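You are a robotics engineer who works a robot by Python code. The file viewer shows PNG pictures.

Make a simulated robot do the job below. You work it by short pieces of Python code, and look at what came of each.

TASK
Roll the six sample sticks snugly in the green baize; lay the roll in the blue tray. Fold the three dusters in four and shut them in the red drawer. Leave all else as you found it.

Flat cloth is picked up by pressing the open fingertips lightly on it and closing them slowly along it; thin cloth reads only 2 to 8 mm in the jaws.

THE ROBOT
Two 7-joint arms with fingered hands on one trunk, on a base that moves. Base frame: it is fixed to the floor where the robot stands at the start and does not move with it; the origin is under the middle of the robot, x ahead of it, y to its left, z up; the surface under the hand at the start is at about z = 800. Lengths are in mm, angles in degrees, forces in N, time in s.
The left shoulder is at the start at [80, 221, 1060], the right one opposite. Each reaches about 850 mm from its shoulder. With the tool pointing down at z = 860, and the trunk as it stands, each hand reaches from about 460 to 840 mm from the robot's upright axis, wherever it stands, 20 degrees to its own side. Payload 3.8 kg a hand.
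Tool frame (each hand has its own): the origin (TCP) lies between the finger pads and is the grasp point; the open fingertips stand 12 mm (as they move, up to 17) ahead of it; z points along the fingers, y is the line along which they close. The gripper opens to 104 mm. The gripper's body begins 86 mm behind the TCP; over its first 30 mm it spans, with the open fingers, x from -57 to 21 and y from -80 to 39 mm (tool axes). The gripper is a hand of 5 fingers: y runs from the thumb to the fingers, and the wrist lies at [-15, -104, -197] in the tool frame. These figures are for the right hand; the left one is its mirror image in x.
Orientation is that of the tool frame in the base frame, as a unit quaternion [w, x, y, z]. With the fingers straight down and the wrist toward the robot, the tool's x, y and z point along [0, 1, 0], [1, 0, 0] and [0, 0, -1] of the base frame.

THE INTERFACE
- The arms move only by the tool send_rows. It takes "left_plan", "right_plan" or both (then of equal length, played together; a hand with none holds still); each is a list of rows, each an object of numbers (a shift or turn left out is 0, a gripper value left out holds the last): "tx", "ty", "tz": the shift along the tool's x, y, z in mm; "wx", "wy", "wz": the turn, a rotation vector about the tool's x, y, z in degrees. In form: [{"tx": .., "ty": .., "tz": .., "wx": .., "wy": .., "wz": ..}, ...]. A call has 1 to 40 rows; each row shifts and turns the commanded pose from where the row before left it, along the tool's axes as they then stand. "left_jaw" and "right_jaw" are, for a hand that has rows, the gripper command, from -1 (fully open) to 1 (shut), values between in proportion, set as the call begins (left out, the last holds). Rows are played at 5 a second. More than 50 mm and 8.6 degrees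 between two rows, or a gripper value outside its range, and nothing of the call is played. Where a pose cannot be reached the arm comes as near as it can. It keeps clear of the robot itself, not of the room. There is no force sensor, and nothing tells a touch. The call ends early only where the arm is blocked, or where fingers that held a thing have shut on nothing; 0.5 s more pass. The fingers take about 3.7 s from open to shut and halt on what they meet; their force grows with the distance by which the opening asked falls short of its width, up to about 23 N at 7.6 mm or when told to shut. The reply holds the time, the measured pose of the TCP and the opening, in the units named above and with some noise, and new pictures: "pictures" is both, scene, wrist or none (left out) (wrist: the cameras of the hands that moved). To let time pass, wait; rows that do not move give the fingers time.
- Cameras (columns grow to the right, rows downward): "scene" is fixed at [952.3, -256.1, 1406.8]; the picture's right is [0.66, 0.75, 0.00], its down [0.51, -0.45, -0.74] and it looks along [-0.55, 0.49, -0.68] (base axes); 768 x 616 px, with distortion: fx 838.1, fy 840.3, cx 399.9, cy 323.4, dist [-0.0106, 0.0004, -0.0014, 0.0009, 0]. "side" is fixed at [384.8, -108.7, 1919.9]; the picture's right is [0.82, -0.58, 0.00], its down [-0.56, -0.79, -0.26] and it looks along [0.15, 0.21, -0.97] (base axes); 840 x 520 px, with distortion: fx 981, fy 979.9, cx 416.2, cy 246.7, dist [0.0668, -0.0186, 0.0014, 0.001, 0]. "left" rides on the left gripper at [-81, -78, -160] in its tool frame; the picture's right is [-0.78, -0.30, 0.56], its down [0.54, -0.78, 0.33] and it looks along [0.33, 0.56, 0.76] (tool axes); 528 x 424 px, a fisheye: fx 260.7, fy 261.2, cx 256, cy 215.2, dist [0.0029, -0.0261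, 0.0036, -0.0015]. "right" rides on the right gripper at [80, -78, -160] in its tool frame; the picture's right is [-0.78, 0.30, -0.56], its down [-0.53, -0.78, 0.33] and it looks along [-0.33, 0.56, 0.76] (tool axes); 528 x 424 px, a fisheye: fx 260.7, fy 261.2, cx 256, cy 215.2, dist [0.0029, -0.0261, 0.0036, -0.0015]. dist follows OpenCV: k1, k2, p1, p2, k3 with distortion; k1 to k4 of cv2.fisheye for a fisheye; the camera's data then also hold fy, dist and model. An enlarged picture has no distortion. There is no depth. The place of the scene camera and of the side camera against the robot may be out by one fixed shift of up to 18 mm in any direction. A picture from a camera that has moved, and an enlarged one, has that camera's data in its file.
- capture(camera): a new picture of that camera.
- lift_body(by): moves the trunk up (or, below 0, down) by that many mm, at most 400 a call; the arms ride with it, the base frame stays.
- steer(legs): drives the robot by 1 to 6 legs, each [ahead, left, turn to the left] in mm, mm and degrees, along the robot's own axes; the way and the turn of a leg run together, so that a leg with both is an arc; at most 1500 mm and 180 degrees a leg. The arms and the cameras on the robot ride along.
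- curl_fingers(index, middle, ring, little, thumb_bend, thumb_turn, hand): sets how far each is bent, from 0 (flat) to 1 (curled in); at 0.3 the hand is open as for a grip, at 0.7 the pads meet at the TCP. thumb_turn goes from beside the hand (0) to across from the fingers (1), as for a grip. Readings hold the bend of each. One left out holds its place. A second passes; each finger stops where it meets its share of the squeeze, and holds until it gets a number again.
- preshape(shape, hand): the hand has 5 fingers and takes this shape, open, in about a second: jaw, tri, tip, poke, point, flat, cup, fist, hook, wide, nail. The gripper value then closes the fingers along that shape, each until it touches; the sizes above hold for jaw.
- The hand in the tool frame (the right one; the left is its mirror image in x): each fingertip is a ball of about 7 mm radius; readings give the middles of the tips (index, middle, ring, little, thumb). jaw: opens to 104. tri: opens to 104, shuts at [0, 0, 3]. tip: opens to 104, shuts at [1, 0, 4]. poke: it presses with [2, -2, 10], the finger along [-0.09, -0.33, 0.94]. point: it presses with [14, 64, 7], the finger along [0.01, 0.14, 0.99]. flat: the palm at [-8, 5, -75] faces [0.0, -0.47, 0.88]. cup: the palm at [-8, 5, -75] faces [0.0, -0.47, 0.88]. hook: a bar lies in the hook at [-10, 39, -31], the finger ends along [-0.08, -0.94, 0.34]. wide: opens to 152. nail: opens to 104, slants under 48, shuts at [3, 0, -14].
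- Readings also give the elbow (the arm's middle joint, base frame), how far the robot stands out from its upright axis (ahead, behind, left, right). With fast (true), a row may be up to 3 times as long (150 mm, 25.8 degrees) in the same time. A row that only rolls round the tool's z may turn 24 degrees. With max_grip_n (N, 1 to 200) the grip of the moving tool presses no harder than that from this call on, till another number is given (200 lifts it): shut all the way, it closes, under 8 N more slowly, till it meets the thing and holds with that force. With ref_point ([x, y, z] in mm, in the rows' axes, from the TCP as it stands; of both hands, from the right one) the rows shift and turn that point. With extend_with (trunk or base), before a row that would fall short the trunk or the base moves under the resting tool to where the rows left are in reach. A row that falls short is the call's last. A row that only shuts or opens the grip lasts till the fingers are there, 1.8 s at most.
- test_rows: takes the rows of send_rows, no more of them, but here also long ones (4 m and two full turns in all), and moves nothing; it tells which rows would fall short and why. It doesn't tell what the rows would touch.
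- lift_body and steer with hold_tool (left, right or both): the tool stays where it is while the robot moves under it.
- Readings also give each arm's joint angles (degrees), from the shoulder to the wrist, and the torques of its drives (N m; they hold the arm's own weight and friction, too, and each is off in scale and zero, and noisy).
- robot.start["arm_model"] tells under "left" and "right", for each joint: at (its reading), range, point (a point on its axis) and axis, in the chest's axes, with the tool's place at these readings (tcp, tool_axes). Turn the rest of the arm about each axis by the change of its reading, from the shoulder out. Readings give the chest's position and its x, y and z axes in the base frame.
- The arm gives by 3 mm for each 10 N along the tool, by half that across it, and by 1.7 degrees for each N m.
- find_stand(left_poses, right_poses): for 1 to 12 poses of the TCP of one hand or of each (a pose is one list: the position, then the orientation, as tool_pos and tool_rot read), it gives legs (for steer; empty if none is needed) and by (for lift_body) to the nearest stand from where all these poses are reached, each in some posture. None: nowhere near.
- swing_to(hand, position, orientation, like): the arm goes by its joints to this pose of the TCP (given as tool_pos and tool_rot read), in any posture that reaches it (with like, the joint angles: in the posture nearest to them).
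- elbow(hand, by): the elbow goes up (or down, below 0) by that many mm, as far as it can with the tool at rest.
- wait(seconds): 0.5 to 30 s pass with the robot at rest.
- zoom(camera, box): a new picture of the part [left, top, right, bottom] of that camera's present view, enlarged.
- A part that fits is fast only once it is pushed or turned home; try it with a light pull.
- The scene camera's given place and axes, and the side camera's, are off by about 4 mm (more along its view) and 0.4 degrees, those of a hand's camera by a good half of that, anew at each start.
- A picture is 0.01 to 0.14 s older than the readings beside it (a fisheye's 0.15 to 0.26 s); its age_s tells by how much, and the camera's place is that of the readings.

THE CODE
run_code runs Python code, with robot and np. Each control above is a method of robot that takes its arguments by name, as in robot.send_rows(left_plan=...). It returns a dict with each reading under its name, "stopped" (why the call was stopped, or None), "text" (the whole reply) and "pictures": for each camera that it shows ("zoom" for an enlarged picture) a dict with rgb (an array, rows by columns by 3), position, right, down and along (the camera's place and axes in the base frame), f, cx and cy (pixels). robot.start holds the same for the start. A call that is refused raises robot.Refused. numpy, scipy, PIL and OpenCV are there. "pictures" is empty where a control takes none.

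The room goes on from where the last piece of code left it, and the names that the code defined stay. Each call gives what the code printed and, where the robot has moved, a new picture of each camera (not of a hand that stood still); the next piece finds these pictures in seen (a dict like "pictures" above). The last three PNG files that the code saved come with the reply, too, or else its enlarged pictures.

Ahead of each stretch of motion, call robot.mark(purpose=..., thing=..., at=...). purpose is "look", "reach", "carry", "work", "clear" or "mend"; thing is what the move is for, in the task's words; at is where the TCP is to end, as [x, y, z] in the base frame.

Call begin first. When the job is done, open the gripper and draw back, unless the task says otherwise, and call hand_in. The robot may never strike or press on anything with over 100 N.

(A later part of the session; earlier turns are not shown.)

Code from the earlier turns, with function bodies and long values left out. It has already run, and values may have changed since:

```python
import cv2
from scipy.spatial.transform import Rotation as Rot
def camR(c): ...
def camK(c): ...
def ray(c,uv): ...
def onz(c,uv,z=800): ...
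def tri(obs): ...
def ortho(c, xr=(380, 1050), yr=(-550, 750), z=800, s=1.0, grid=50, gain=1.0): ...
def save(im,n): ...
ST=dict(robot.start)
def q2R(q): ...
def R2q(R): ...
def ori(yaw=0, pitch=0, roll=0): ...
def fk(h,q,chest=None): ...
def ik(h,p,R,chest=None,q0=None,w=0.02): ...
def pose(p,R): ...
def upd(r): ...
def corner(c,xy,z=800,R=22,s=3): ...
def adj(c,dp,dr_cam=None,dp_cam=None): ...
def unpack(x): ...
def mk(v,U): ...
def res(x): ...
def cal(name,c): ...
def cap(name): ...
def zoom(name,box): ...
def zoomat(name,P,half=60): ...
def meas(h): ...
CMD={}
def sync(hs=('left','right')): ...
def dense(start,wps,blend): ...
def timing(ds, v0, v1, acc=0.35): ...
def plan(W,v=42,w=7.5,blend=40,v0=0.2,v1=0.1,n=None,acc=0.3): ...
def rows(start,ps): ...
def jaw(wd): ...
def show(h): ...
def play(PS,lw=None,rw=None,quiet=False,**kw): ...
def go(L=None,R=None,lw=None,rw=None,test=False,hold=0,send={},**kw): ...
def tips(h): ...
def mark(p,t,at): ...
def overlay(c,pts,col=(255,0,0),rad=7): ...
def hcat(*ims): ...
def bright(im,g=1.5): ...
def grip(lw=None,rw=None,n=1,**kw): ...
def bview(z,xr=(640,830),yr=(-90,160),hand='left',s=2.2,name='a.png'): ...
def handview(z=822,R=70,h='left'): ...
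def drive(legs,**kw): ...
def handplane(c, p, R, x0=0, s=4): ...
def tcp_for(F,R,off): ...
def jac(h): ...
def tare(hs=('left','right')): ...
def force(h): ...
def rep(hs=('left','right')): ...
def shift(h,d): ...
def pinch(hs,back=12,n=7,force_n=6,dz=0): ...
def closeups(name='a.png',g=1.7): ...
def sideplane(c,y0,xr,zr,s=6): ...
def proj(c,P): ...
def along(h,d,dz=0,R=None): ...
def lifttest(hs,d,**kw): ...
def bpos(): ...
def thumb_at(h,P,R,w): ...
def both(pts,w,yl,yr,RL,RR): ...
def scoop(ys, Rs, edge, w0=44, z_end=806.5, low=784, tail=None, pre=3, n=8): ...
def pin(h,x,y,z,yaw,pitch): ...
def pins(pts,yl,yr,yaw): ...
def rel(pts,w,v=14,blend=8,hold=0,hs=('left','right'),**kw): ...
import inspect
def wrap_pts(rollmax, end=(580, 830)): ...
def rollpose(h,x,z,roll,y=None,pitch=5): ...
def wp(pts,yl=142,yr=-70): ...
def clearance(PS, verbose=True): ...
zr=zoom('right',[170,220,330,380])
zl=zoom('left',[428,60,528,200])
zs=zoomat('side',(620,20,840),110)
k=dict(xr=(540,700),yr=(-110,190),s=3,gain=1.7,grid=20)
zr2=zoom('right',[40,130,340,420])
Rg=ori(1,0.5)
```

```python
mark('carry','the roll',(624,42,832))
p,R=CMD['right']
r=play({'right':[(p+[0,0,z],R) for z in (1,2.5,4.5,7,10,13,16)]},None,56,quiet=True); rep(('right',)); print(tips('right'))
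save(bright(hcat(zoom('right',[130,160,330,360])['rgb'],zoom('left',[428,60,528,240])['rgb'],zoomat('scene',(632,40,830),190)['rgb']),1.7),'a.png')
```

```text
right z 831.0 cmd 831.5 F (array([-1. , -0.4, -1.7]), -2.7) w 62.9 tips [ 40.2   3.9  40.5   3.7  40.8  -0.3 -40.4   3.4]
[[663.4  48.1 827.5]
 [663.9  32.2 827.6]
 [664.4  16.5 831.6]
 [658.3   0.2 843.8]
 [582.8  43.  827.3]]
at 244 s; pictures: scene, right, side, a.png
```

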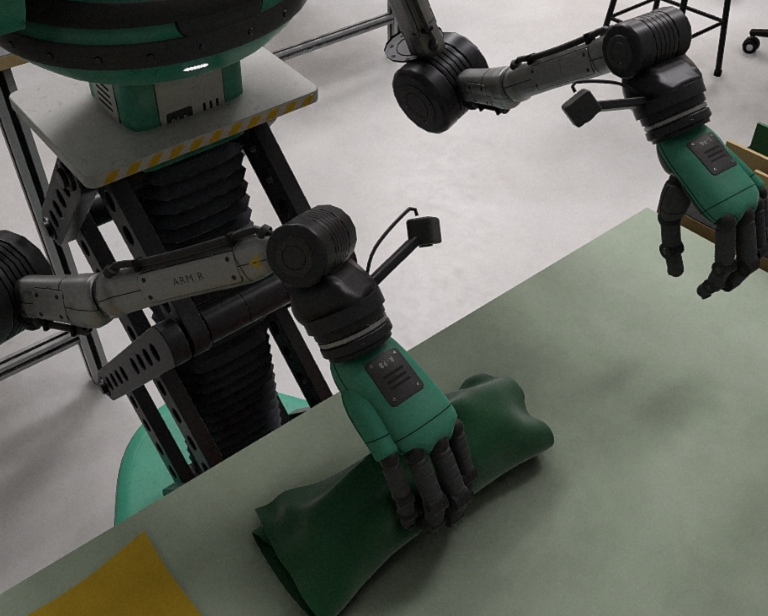

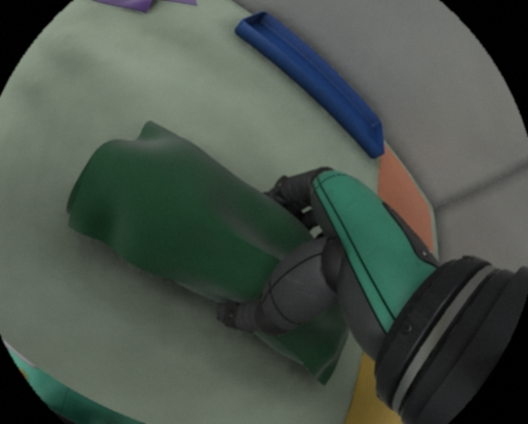

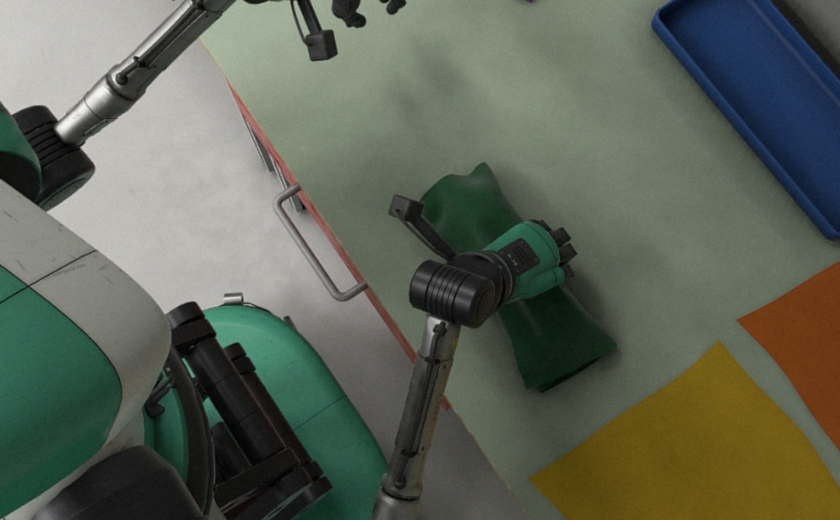

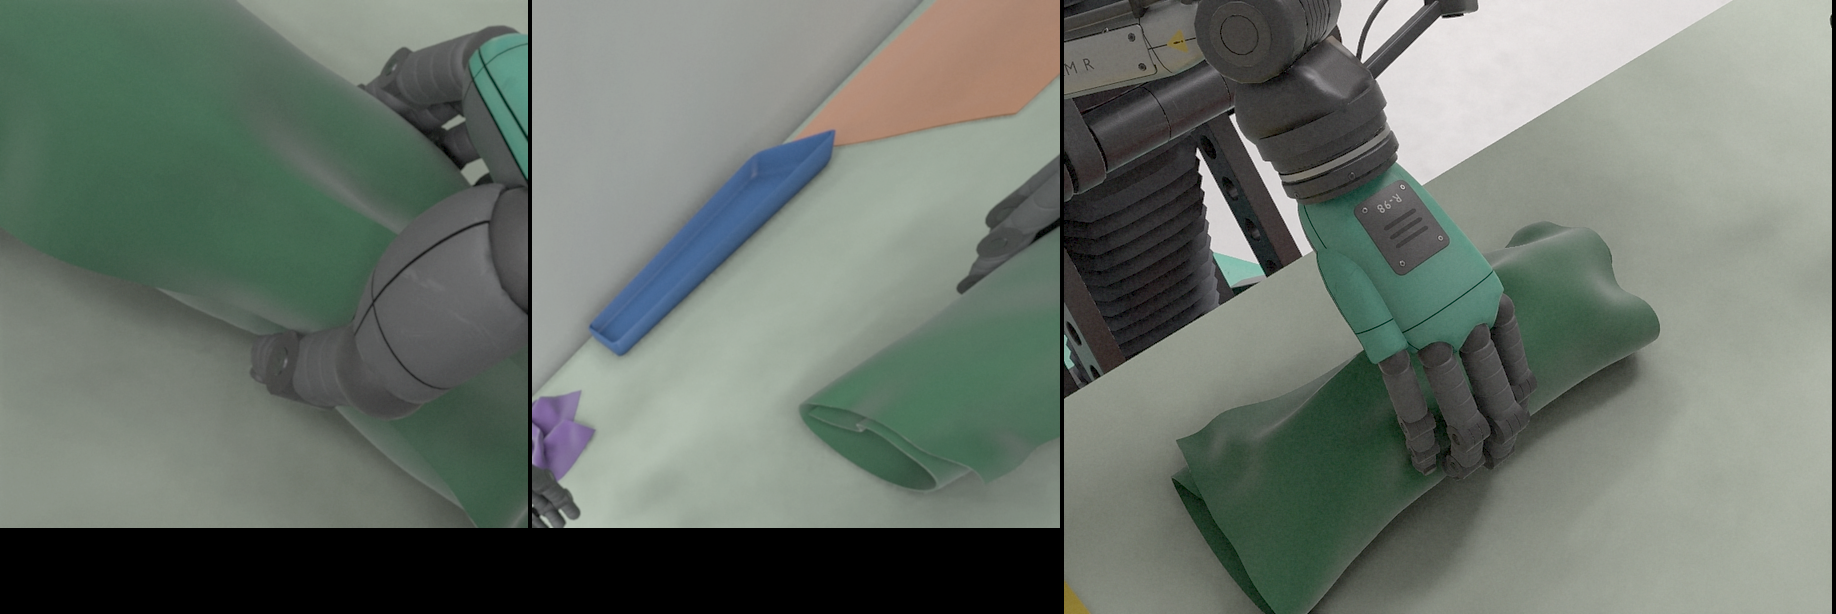

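```python
def chest_at(bx,by,hd):
    b=ST['robot x, y, heading']; Rz=Rot.from_euler('z',hd-b[2],degrees=True)
    cp=np.array([bx,by,0])+Rz.apply(np.array(ST['chest position'])-[b[0],b[1],0]); return (cp,Rz.apply(np.array(ST['chest axes'])))
Rt=ori(-1,1)
for st in[(300,108,0),(290,108,6),(285,108,10),(290,150,5),(280,108,14)]:
    ch=chest_at(*st)
    for P in[(1016,35,875),(1016,35,819)]:
        q,e,el=ik('right',np.array(P,float),Rt,ch,[75,0,-40,30,20,-80,0]); print(st,P,q,round(e,1),el)
ps=[pose(np.array([1016.,35,z]),Rt) for z in(875,819)]
print(robot.find_stand(right_poses=ps)['text'])
```

```text
(300, 108, 0) (1016, 35, 875) [ 65.4  -1.4 -35.9  37.9  13.3 -58.3  27.9] 0.0 [ 598.3  -90.  1080.1]
(300, 108, 0) (1016, 35, 819) [ 67.8  -5.9 -38.3  21.1  14.5 -45.7  27.9] 0.0 [ 600.3  -66.6 1092.1]
(290, 108, 6) (1016, 35, 875) [ 60.9   6.5 -32.3  47.1  12.6 -62.2  28.8] 0.0 [ 602.3 -100.5 1060.2]
(290, 108, 6) (1016, 35, 819) [ 60.7   4.2 -34.4  36.7  12.2 -52.5  29.8] 0.0 [ 600.5  -87.9 1058.5]
(285, 108, 10) (1016, 35, 875) [ 57.5  11.5 -29.4  52.9  12.3 -64.6  29.3] 0.0 [ 605.4 -106.3 1047.9]
(285, 108, 10) (1016, 35, 819) [ 56.7   9.7 -31.4  44.2  11.6 -55.6  30.6] 0.0 [ 602.   -96.8 1042.9]
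(290, 150, 5) (1016, 35, 875) [ 59.4   9.7 -30.3  49.4  14.9 -62.   24.7] 0.0 [ 595.5  -81.3 1055.1]
(290, 150, 5) (1016, 35, 819) [ 58.9   7.6 -32.2  39.8  14.6 -52.7  25.3] 0.0 [ 593.8  -69.8 1051.7]
(280, 108, 14) (1016, 35, 875) [ 54.1  16.1 -26.   58.   12.2 -66.5  29.6] 0.0 [ 608.2 -110.5 1037.5]
(280, 108, 14) (1016, 35, 819) [ 52.9  14.7 -28.   50.2  11.4 -57.9  31. ] 0.0 [ 603.7 -103.1 1030.8]
legs: [[75.0, 0.0, 0.0], [0.0, 0.0, 30.0]]
by: -200.0
at 244 s; pictures: scene, side
```

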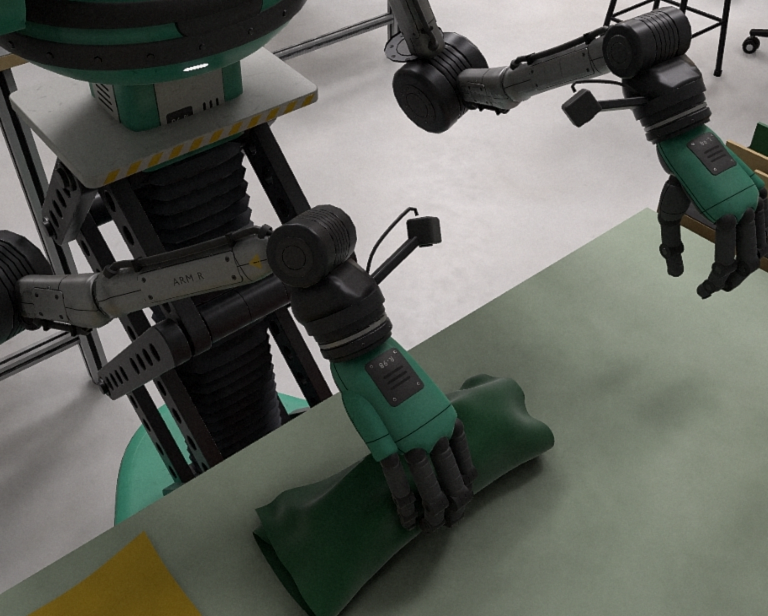

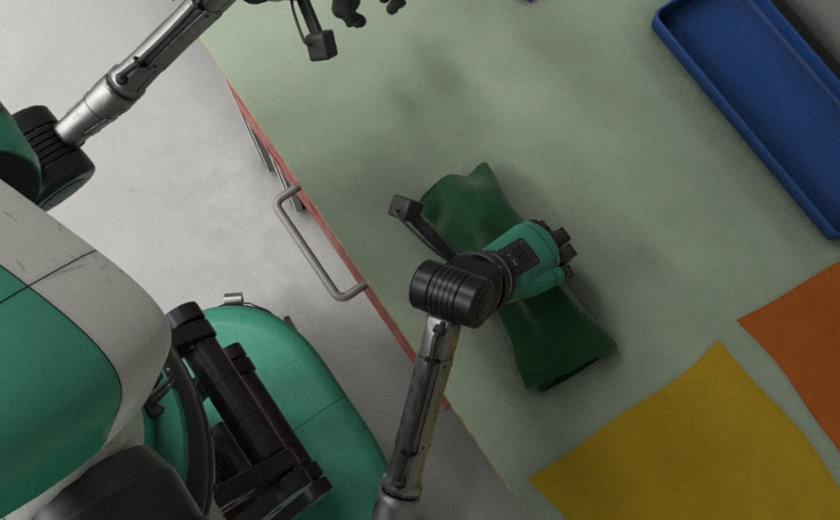

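```python
mark('carry','the roll',(1016,35,872))
go(None,[(np.array([630.,38,852]),Rg),(np.array([680.,10,868]),ori(-3,0.5))],None,56,v=20,blend=15,send=dict(quiet=True)); rep(('right',))
drive([[122,-4,7.5]]); print(ST['right_width'],ST['text'][-300:])
save(bright(hcat(zoom('right',[30,40,390,400])['rgb'],zoom('left',[328,60,528,300])['rgb']),1.7),'a.png')
```

```text
right z 868.3 cmd 868.0 F (array([-2.2, -0.5, -1.2]), -3.1) w 62.9 tips [ 42.    4.1  40.5   3.7  40.6  -0.2 -40.4   3.4]
base [277.6, 113.5, 7.1] chest [273.7, 111.6, 1206.0] [590.0, 380.0, 370.0, 360.0] [('left', array([743.6, 436.8, 900.1])), ('right', array([810.7,  83.1, 868.6]))]
62.9  1.19, -0.75, 0.65, -0.08]
right_elbow: [256.0, -406.9, 915.0]
trunk travel left (down, up): [-148.0, 309.0]
robot x, y, heading: [1.3, -1.2, 0.1]
stands out: [640.0, 330.0, 560.0, 490.0]
chest position: [41.8, 0.1, 1069.3]
chest axes: [[0.9692, 0.0, -0.2464], [0.0, 1.0, 0.0], [0.2464, 0.0, 0.9692]]
at 251 s; pictures: scene, right, left, side, a.png
```

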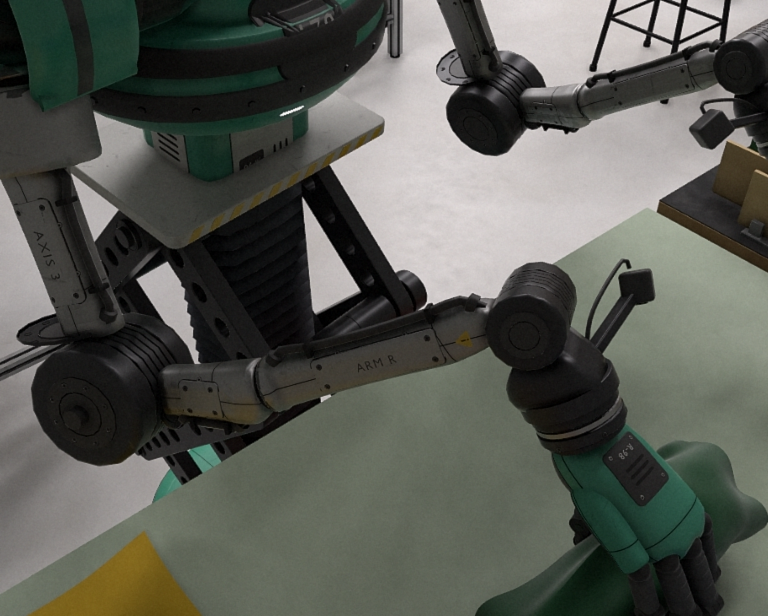

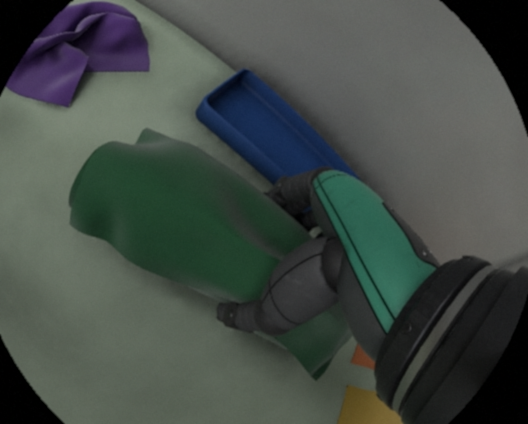

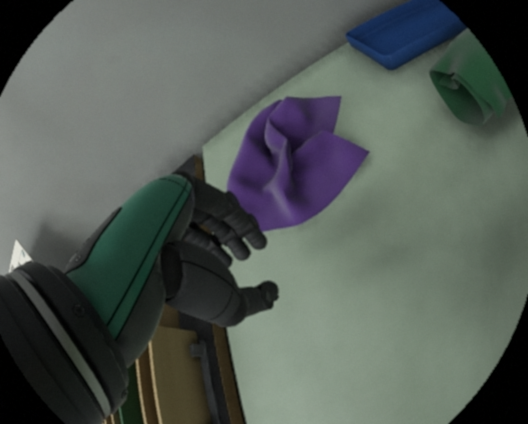

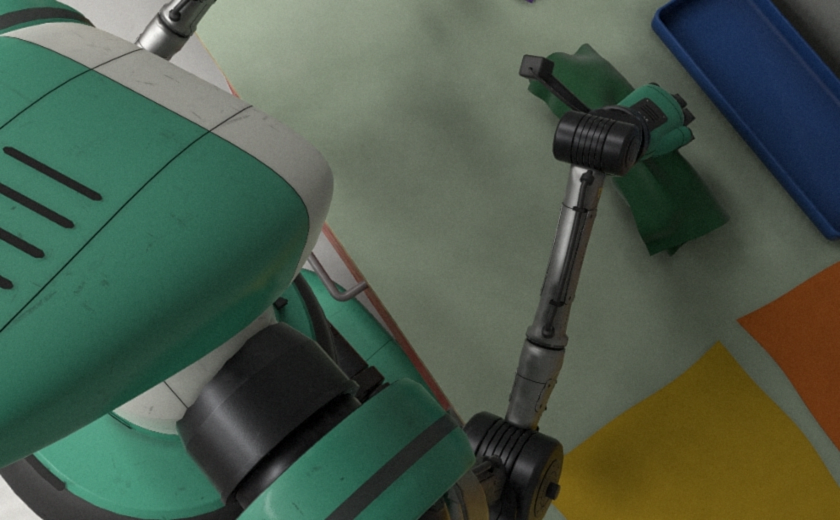

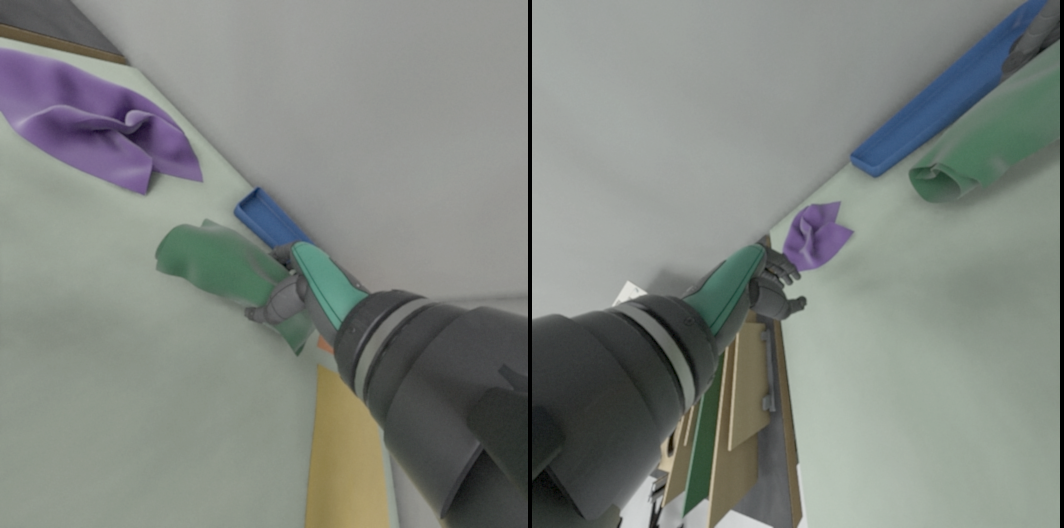

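```python
Rt=ori(-1,0.5)
W=[(np.array([880.,62,886]),ori(2,0.5)),(np.array([990.,37,884]),Rt),(np.array([1014.,34,868]),Rt)]
t=go(None,W+[(np.array([1014.,34,819]),Rt)],test=True,v=30,blend=25)
if 'short' not in t:
    go(None,W,None,56,v=30,blend=25,send=dict(quiet=True)); rep(('right',)); print(tips('right'))
    zr=zoom('right',[20,20,380,380]); zs=zoom('side',[600,0,840,250])
    k=dict(xr=(920,1110),yr=(-170,230),s=2.2,gain=1.7,grid=20)
    a=ortho(zr,z=832,**k); b=ortho(zs,z=832,**k)
    for t_ in tips('right'): cv2.circle(a,(int((230-t_[1])*2.2),int((1110-t_[0])*2.2)),15,(255,0,0),1,cv2.LINE_AA)
    save(hcat(a,b),'a.png')
```

```text
12 every row is in reach
right fingertips at the last pose, as now bent (base frame): [[1056.0, 39.0, 814.0], [1055.0, 22.0, 814.0], [1055.0, 5.0, 818.0], [1049.0, -9.0, 830.0], [974.0, 36.0, 815.0]]
right z 867.4 cmd 868.0 F (array([ 0.7,  0.3, -7.5]), -6.9) w 62.9 tips [ 42.    4.1  40.5   3.7  40.6  -0.2 -40.4   3.4]
[[1056.6   38.9  863.6]
 [1054.8   22.3  863.9]
 [1054.6    4.3  867.7]
 [1048.2   -9.5  880.1]
 [ 974.1   35.7  863.8]]
at 257 s; pictures: scene, right, side, a.png
```

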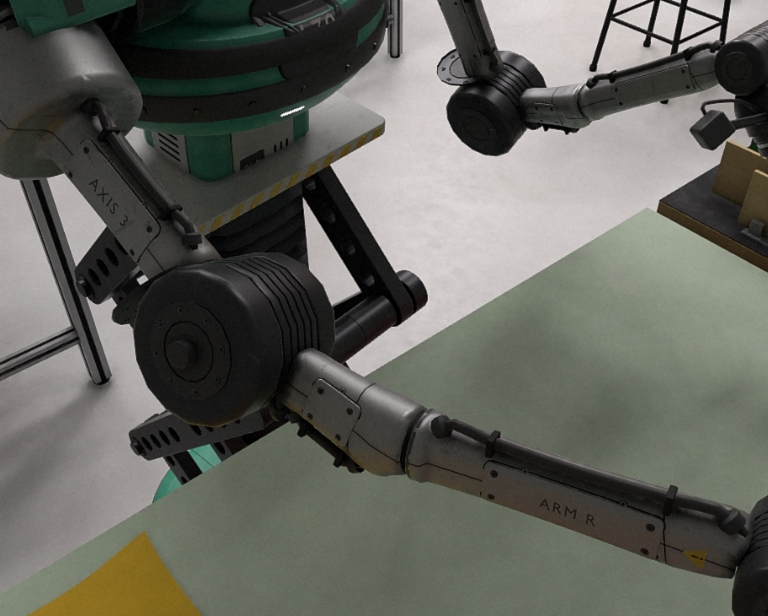

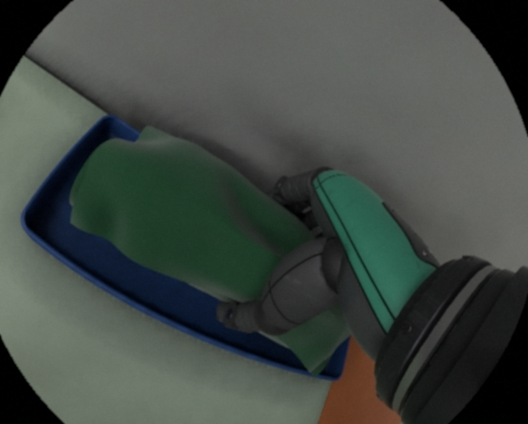

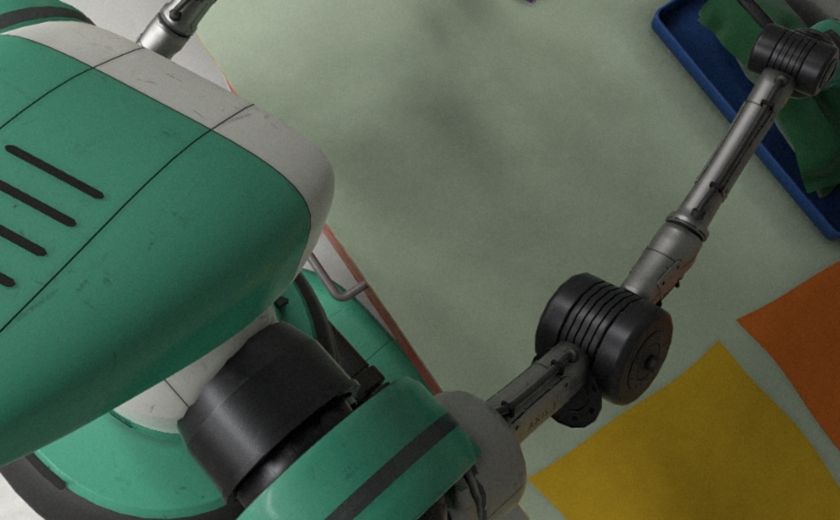

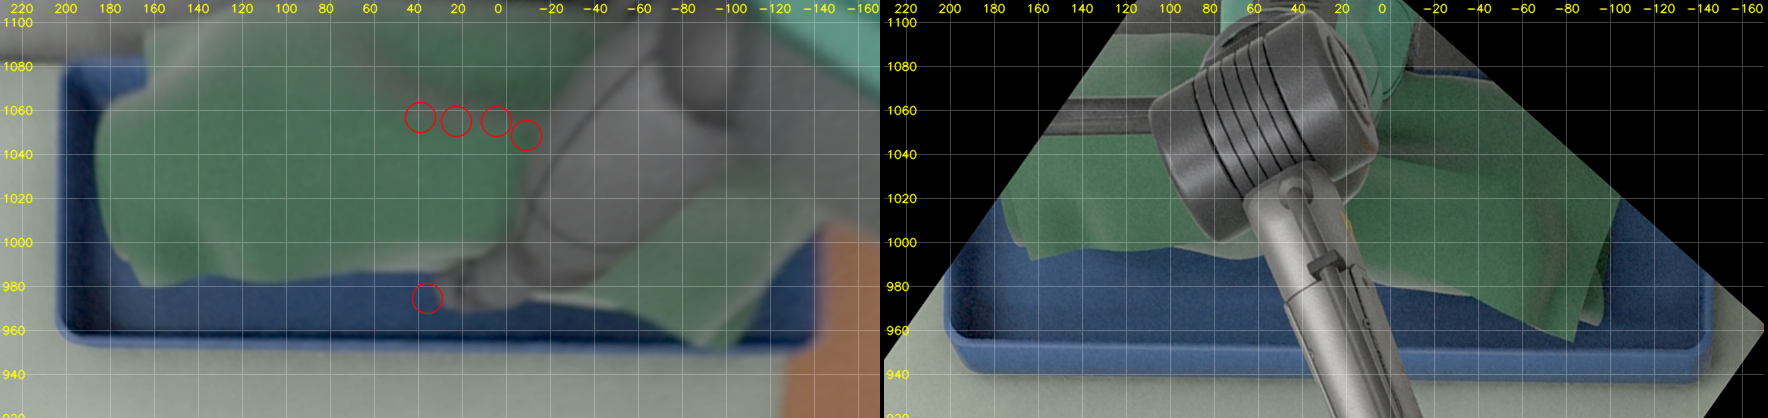

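```python
tare(('right',))
Rt=ori(4.5,0.5)
W=[(np.array([1020.,35,850]),Rt),(np.array([1019.,35,833]),Rt),(np.array([1018.5,35,820]),Rt)]
t=go(None,W,test=True,v=11,w=3,blend=8)
if 'short' not in t:
    mark('carry','the roll (into the blue tray)',W[-1][0])
    go(None,W,None,56,v=11,w=3,blend=8,send=dict(quiet=True)); rep(('right',)); print(tips('right'))
    zr=zoom('right',[0,60,340,400]); zs=zoom('side',[600,0,840,250])
    k=dict(xr=(920,1110),yr=(-170,230),s=2.2,gain=1.7,grid=20)
    a=ortho(cap('right'),z=832,**k); b=ortho(zs,z=832,**k)
    for t_ in tips('right'): cv2.circle(a,(int((230-t_[1])*2.2),int((1110-t_[0])*2.2)),15,(255,0,0),1,cv2.LINE_AA)
    save(hcat(a,b),'a.png')
```

```text
7 every row is in reach
right fingertips at the last pose, as now bent (base frame): [[1060.0, 44.0, 815.0], [1060.0, 27.0, 815.0], [1062.0, 10.0, 819.0], [1057.0, -5.0, 831.0], [979.0, 33.0, 816.0]]
right z 827.5 cmd 820.0 F (array([ 1.4, -1.4,  7.5]), 8.0) w 62.9 tips [ 41.7   3.6  41.1   3.5  40.6  -0.2 -39.3   2.6]
[[1060.9   45.2  825.1]
 [1061.8   27.   825.2]
 [1062.6   10.   828.9]
 [1057.3   -4.4  841.1]
 [ 980.6   34.4  823.8]]
at 262 s; pictures: scene, right, side, a.png
```

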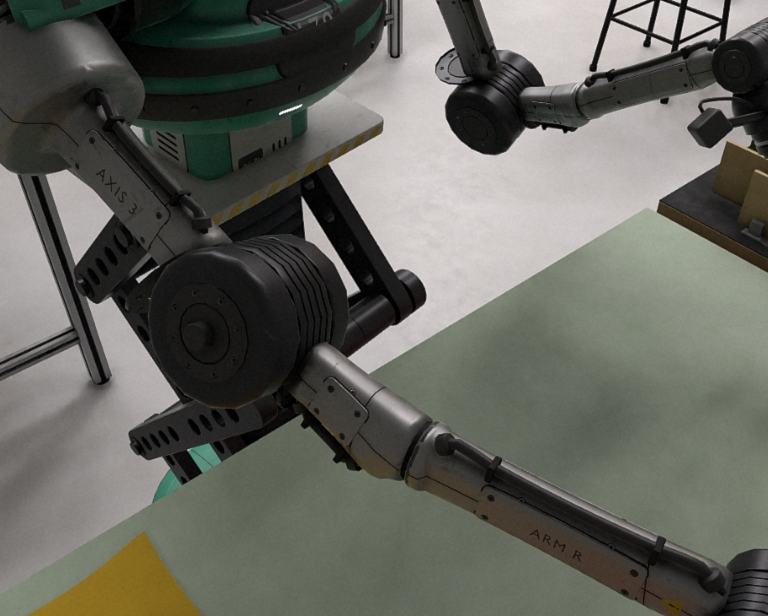

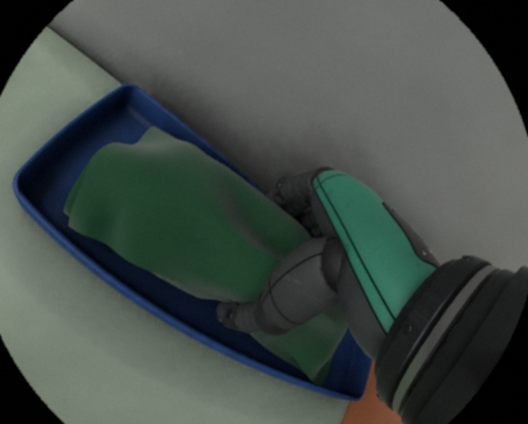

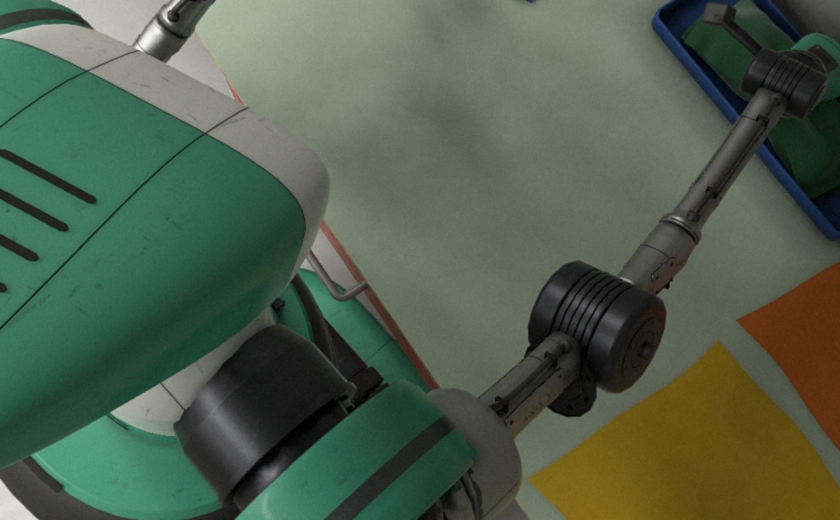

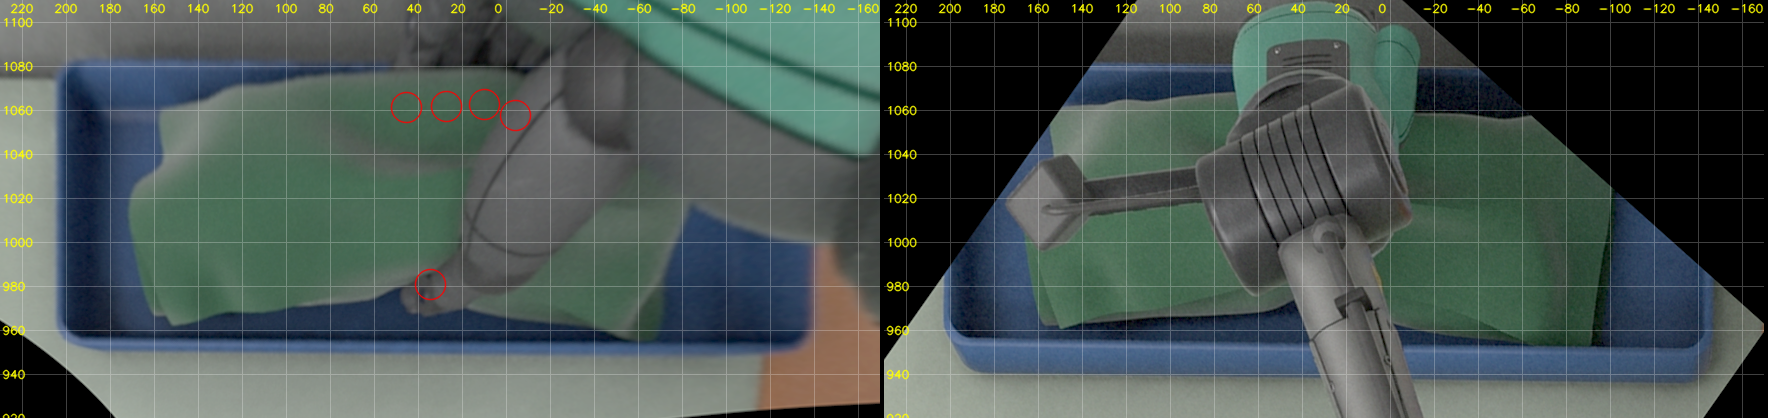

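```python
mark('clear','the roll',(1016,35,826))
go(None,[(np.array([1018.5,35,825]),Rt)],None,56,v=4,send=dict(quiet=True))
go(None,[(np.array([1016.,35,825]),Rt)],None,84,n=5,send=dict(quiet=True)); rep(('right',)); print(tips('right'))
zr=zoom('right',[140,220,320,400]); zs=zoom('side',[640,0,840,250])
save(bright(hcat(zr['rgb'],zs['rgb'],zoom('left',[330,0,528,120])['rgb']),1.8),'a.png')
```

```text
right z 826.6 cmd 825.0 F (array([-0.1, -0.4,  3.3]), 3.1) w 84.7 tips [ 49.4   3.9  50.5   3.6  48.1  -0.5 -48.3   3.5]
[[1065.8   46.3  823.4]
 [1068.4   28.2  823.7]
 [1067.2   12.   827.8]
 [1068.4   -4.1  840.6]
 [ 969.    31.3  822.4]]
at 265 s; pictures: scene, right, side, a.png
```

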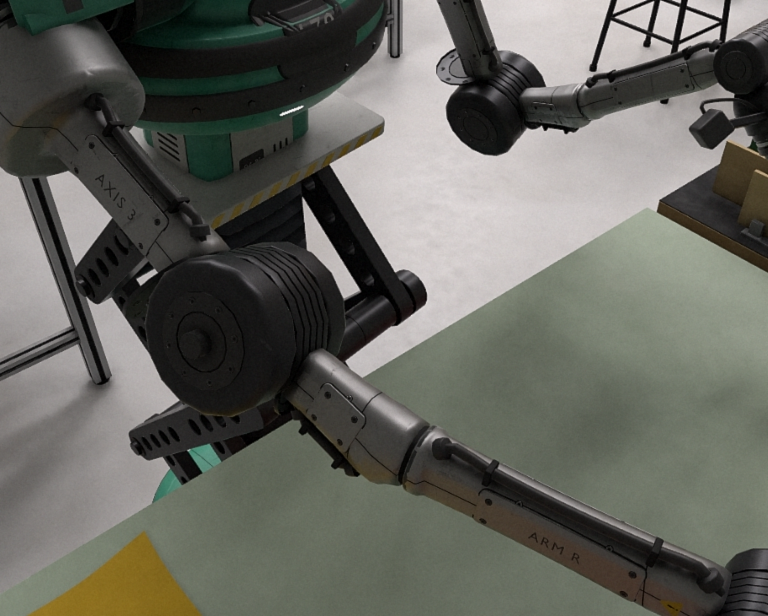

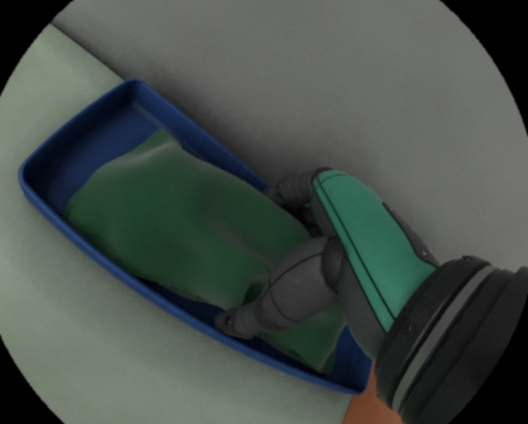

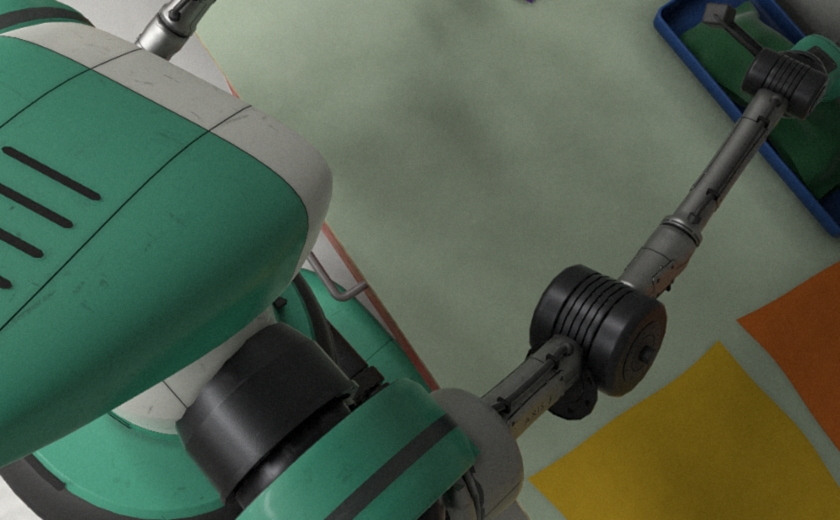

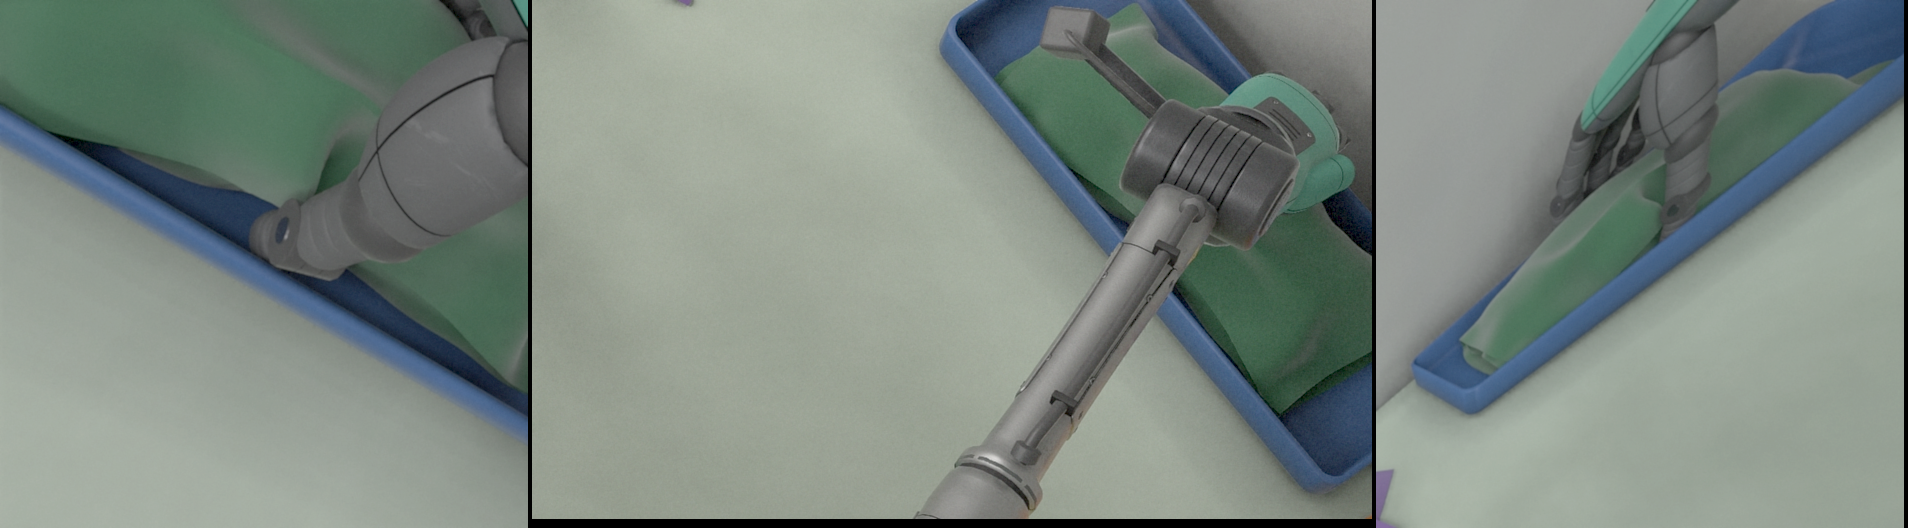

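```python
mark('clear','the roll',(1000,25,890))
go(None,[(np.array([1015.,35,838]),Rt),(np.array([1014.,35,868]),Rt),(np.array([995.,22,895]),Rt)],None,84,v=13,blend=8,send=dict(quiet=True))
zr=cap('right'); zs=zoom('side',[600,0,840,250])
k=dict(xr=(920,1110),yr=(-170,230),s=2.2,gain=1.7,grid=20)
save(hcat(ortho(zr,z=832,**k),ortho(zs,z=832,**k)),'a.png')
save(bright(hcat(zoom('right',[100,100,340,340])['rgb'],zoom('left',[340,0,500,100])['rgb']),1.8),'b.png')
```

```text
at 268 s; pictures: scene, right, side, a.png, b.png
```

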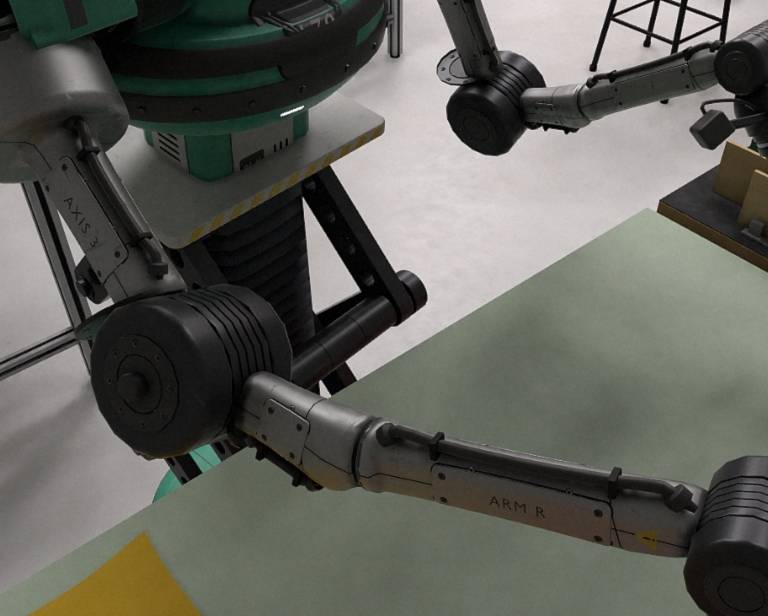

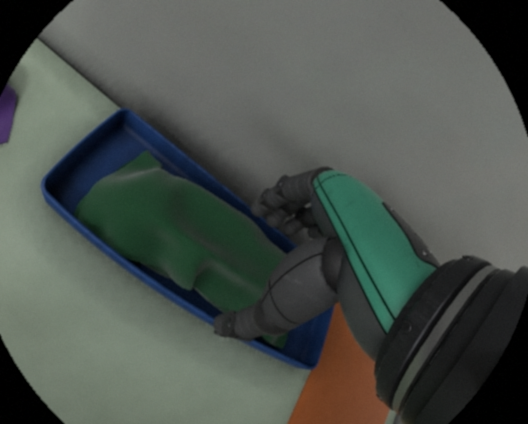

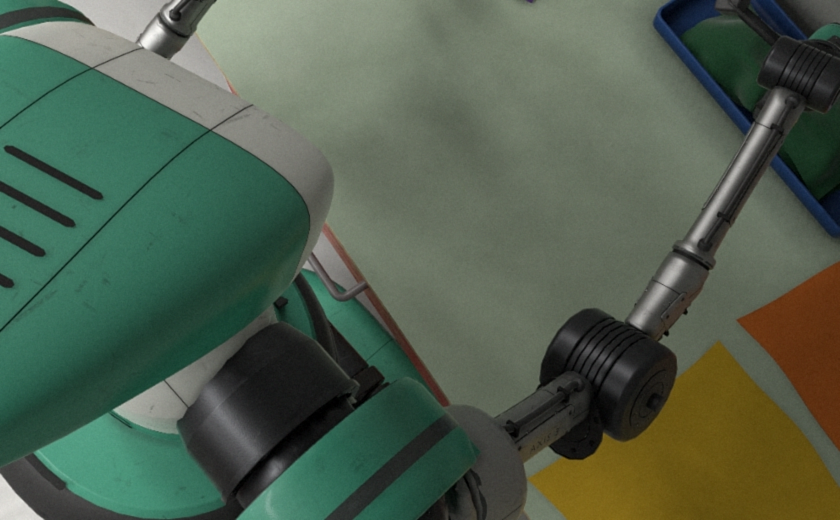

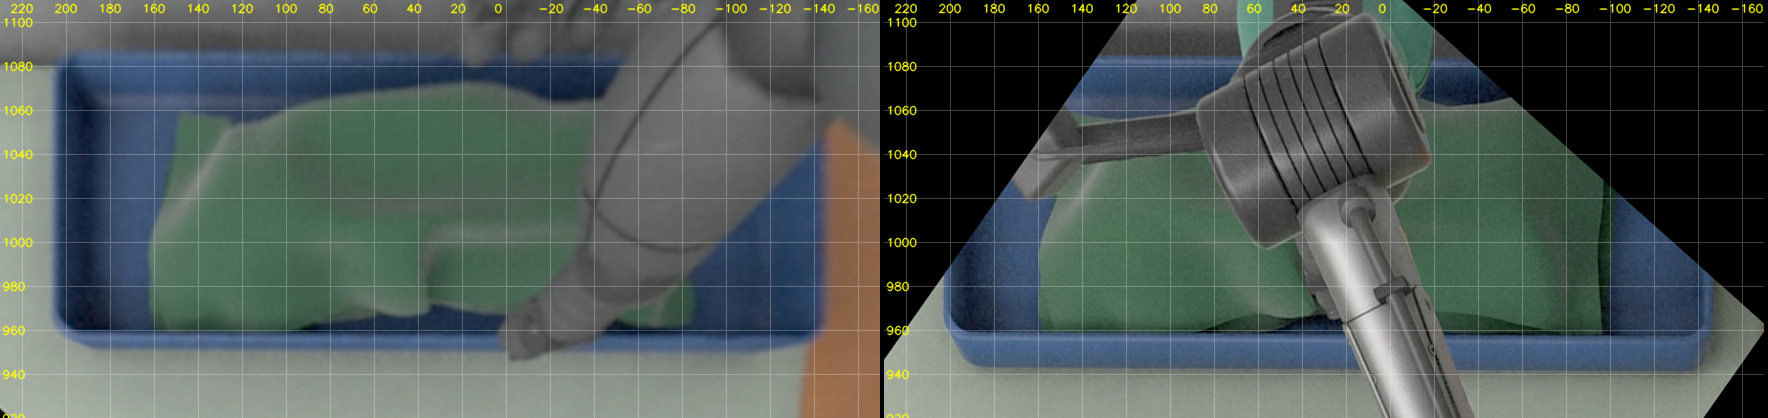

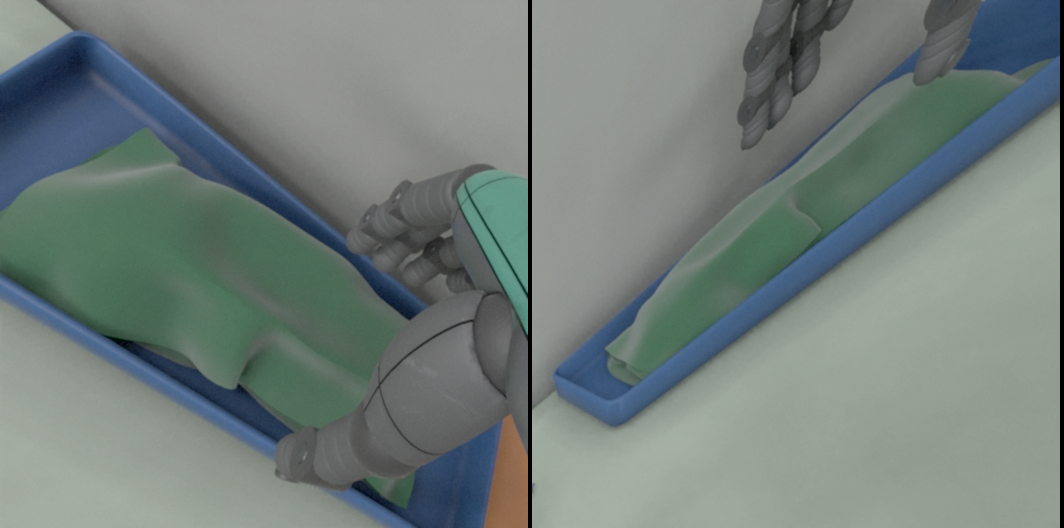

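```python
zl=zoom('left',[340,0,500,100]); print(zl['position'],zr['position'])
def onx(c,uv,x):
    o,d=ray(c,uv); return o+d*(x-o[0])/d[0]
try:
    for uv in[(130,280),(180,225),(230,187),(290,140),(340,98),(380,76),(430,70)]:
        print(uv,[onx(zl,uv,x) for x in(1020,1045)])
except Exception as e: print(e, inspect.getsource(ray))
```

```text
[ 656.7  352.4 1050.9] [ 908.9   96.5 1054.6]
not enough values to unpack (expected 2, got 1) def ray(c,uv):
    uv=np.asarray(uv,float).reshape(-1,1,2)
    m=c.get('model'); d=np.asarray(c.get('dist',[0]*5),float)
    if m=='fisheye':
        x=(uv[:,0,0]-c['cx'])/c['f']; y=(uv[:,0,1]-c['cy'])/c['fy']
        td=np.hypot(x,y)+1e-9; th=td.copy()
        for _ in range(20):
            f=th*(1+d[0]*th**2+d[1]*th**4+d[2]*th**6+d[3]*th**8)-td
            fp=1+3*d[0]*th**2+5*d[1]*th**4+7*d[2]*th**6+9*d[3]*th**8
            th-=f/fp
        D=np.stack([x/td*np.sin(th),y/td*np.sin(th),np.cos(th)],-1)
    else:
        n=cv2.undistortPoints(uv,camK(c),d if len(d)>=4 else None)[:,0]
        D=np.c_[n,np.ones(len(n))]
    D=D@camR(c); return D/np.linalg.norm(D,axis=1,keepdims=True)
at 268 s; pictures: 743_zoom.png
```

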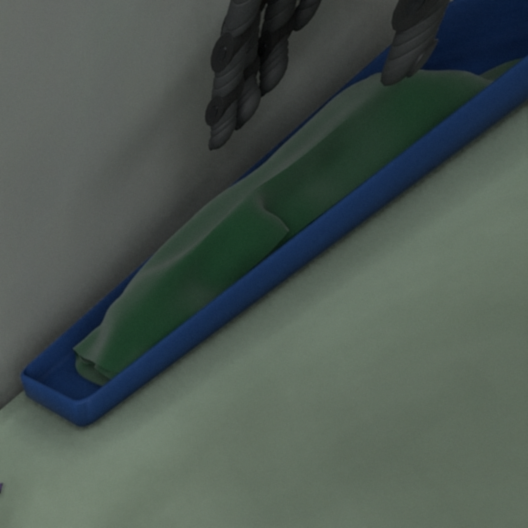

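```python
def onx(c,uv,x):
    o=np.array(c['position']); d=ray(c,uv)[0]; return o+d*(x-o[0])/d[0]
for uv in[(130,280),(180,230),(230,187),(290,140),(340,98),(380,76),(430,70)]:
    print(uv,[onx(zl,uv,x) for x in(1020,1045,1060)])
print('tail',tri([(zl,(288,230)),(zoom('right',[100,100,340,340]),(235,388))]))
# purple duster close-up
zp=zoom('left',[200,70,400,270]); zp2=zoom('left',[215,85,385,255])
save(hcat(bright(zp2['rgb'],1.6),ortho(zp,xr=(780,1080),yr=(260,560),z=812,s=2,gain=1.6,grid=20)),'a.png')
```

```text
(130, 280) [array([1020. ,  121.7,  863.3]), array([1045. ,  105.9,  850.4]), array([1060. ,   96.3,  842.6])]
(180, 230) [array([1020. ,   82.4,  867.8]), array([1045. ,   63.8,  855.2]), array([1060. ,   52.7,  847.6])]
(230, 187) [array([1020. ,   47.1,  867.3]), array([1045. ,   26.1,  854.7]), array([1060. ,   13.5,  847.1])]
(290, 140) [array([1020. ,    8.3,  864.1]), array([1045. ,  -15.4,  851.2]), array([1060. ,  -29.6,  843.5])]
(340, 98) [array([1020. ,  -20.6,  863.3]), array([1045. ,  -46.2,  850.3]), array([1060. ,  -61.6,  842.6])]
(380, 76) [array([1020. ,  -44.7,  856. ]), array([1045. ,  -72.1,  842.6]), array([1060. ,  -88.5,  834.6])]
(430, 70) [array([1020. ,  -80.1,  834.4]), array([1045. , -109.9,  819.5]), array([1060. , -127.8,  810.5])]
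tail (array([970.8,  37.5, 834.3]), [1.9, 1.9])
at 268 s; pictures: a.png
```

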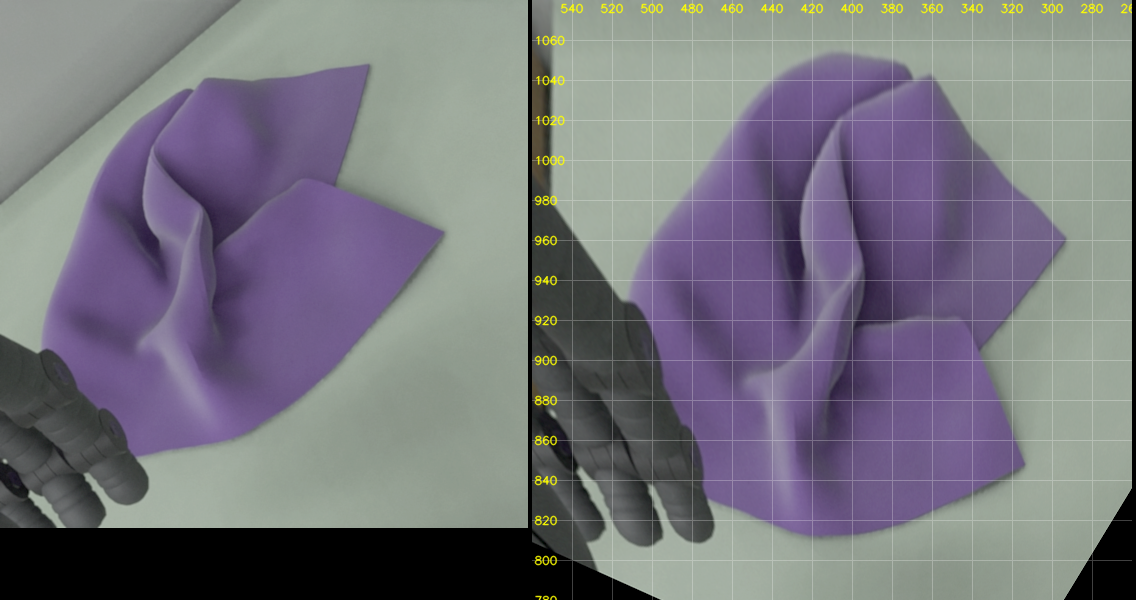

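```python
Rd=ori(8,0)
W=[(np.array([860.,-90,905]),ori(6,0)),(np.array([730.,-200,880]),Rd),(np.array([700.,-212,845]),Rd)]
t=go(None,W+[(np.array([700.,-212,813]),Rd),(np.array([665.,245,813]),Rd)],test=True,blend=20)
if 'short' not in t:
    mark('reach','yellow duster',(700,-212,814))
    go(None,W,None,80,send=dict(quiet=True))
    zr=cap('right')
    save(ortho(zr,xr=(440,1120),yr=(-520,-60),z=809,s=1.5,gain=1.4),'a.png')
```

```text
24 every row is in reach
right fingertips at the last pose, as now bent (base frame): [[713.0, 258.0, 808.0], [715.0, 241.0, 808.0], [719.0, 224.0, 812.0], [720.0, 210.0, 827.0], [616.0, 238.0, 809.0]]
at 271 s; pictures: scene, right, side, a.png
```

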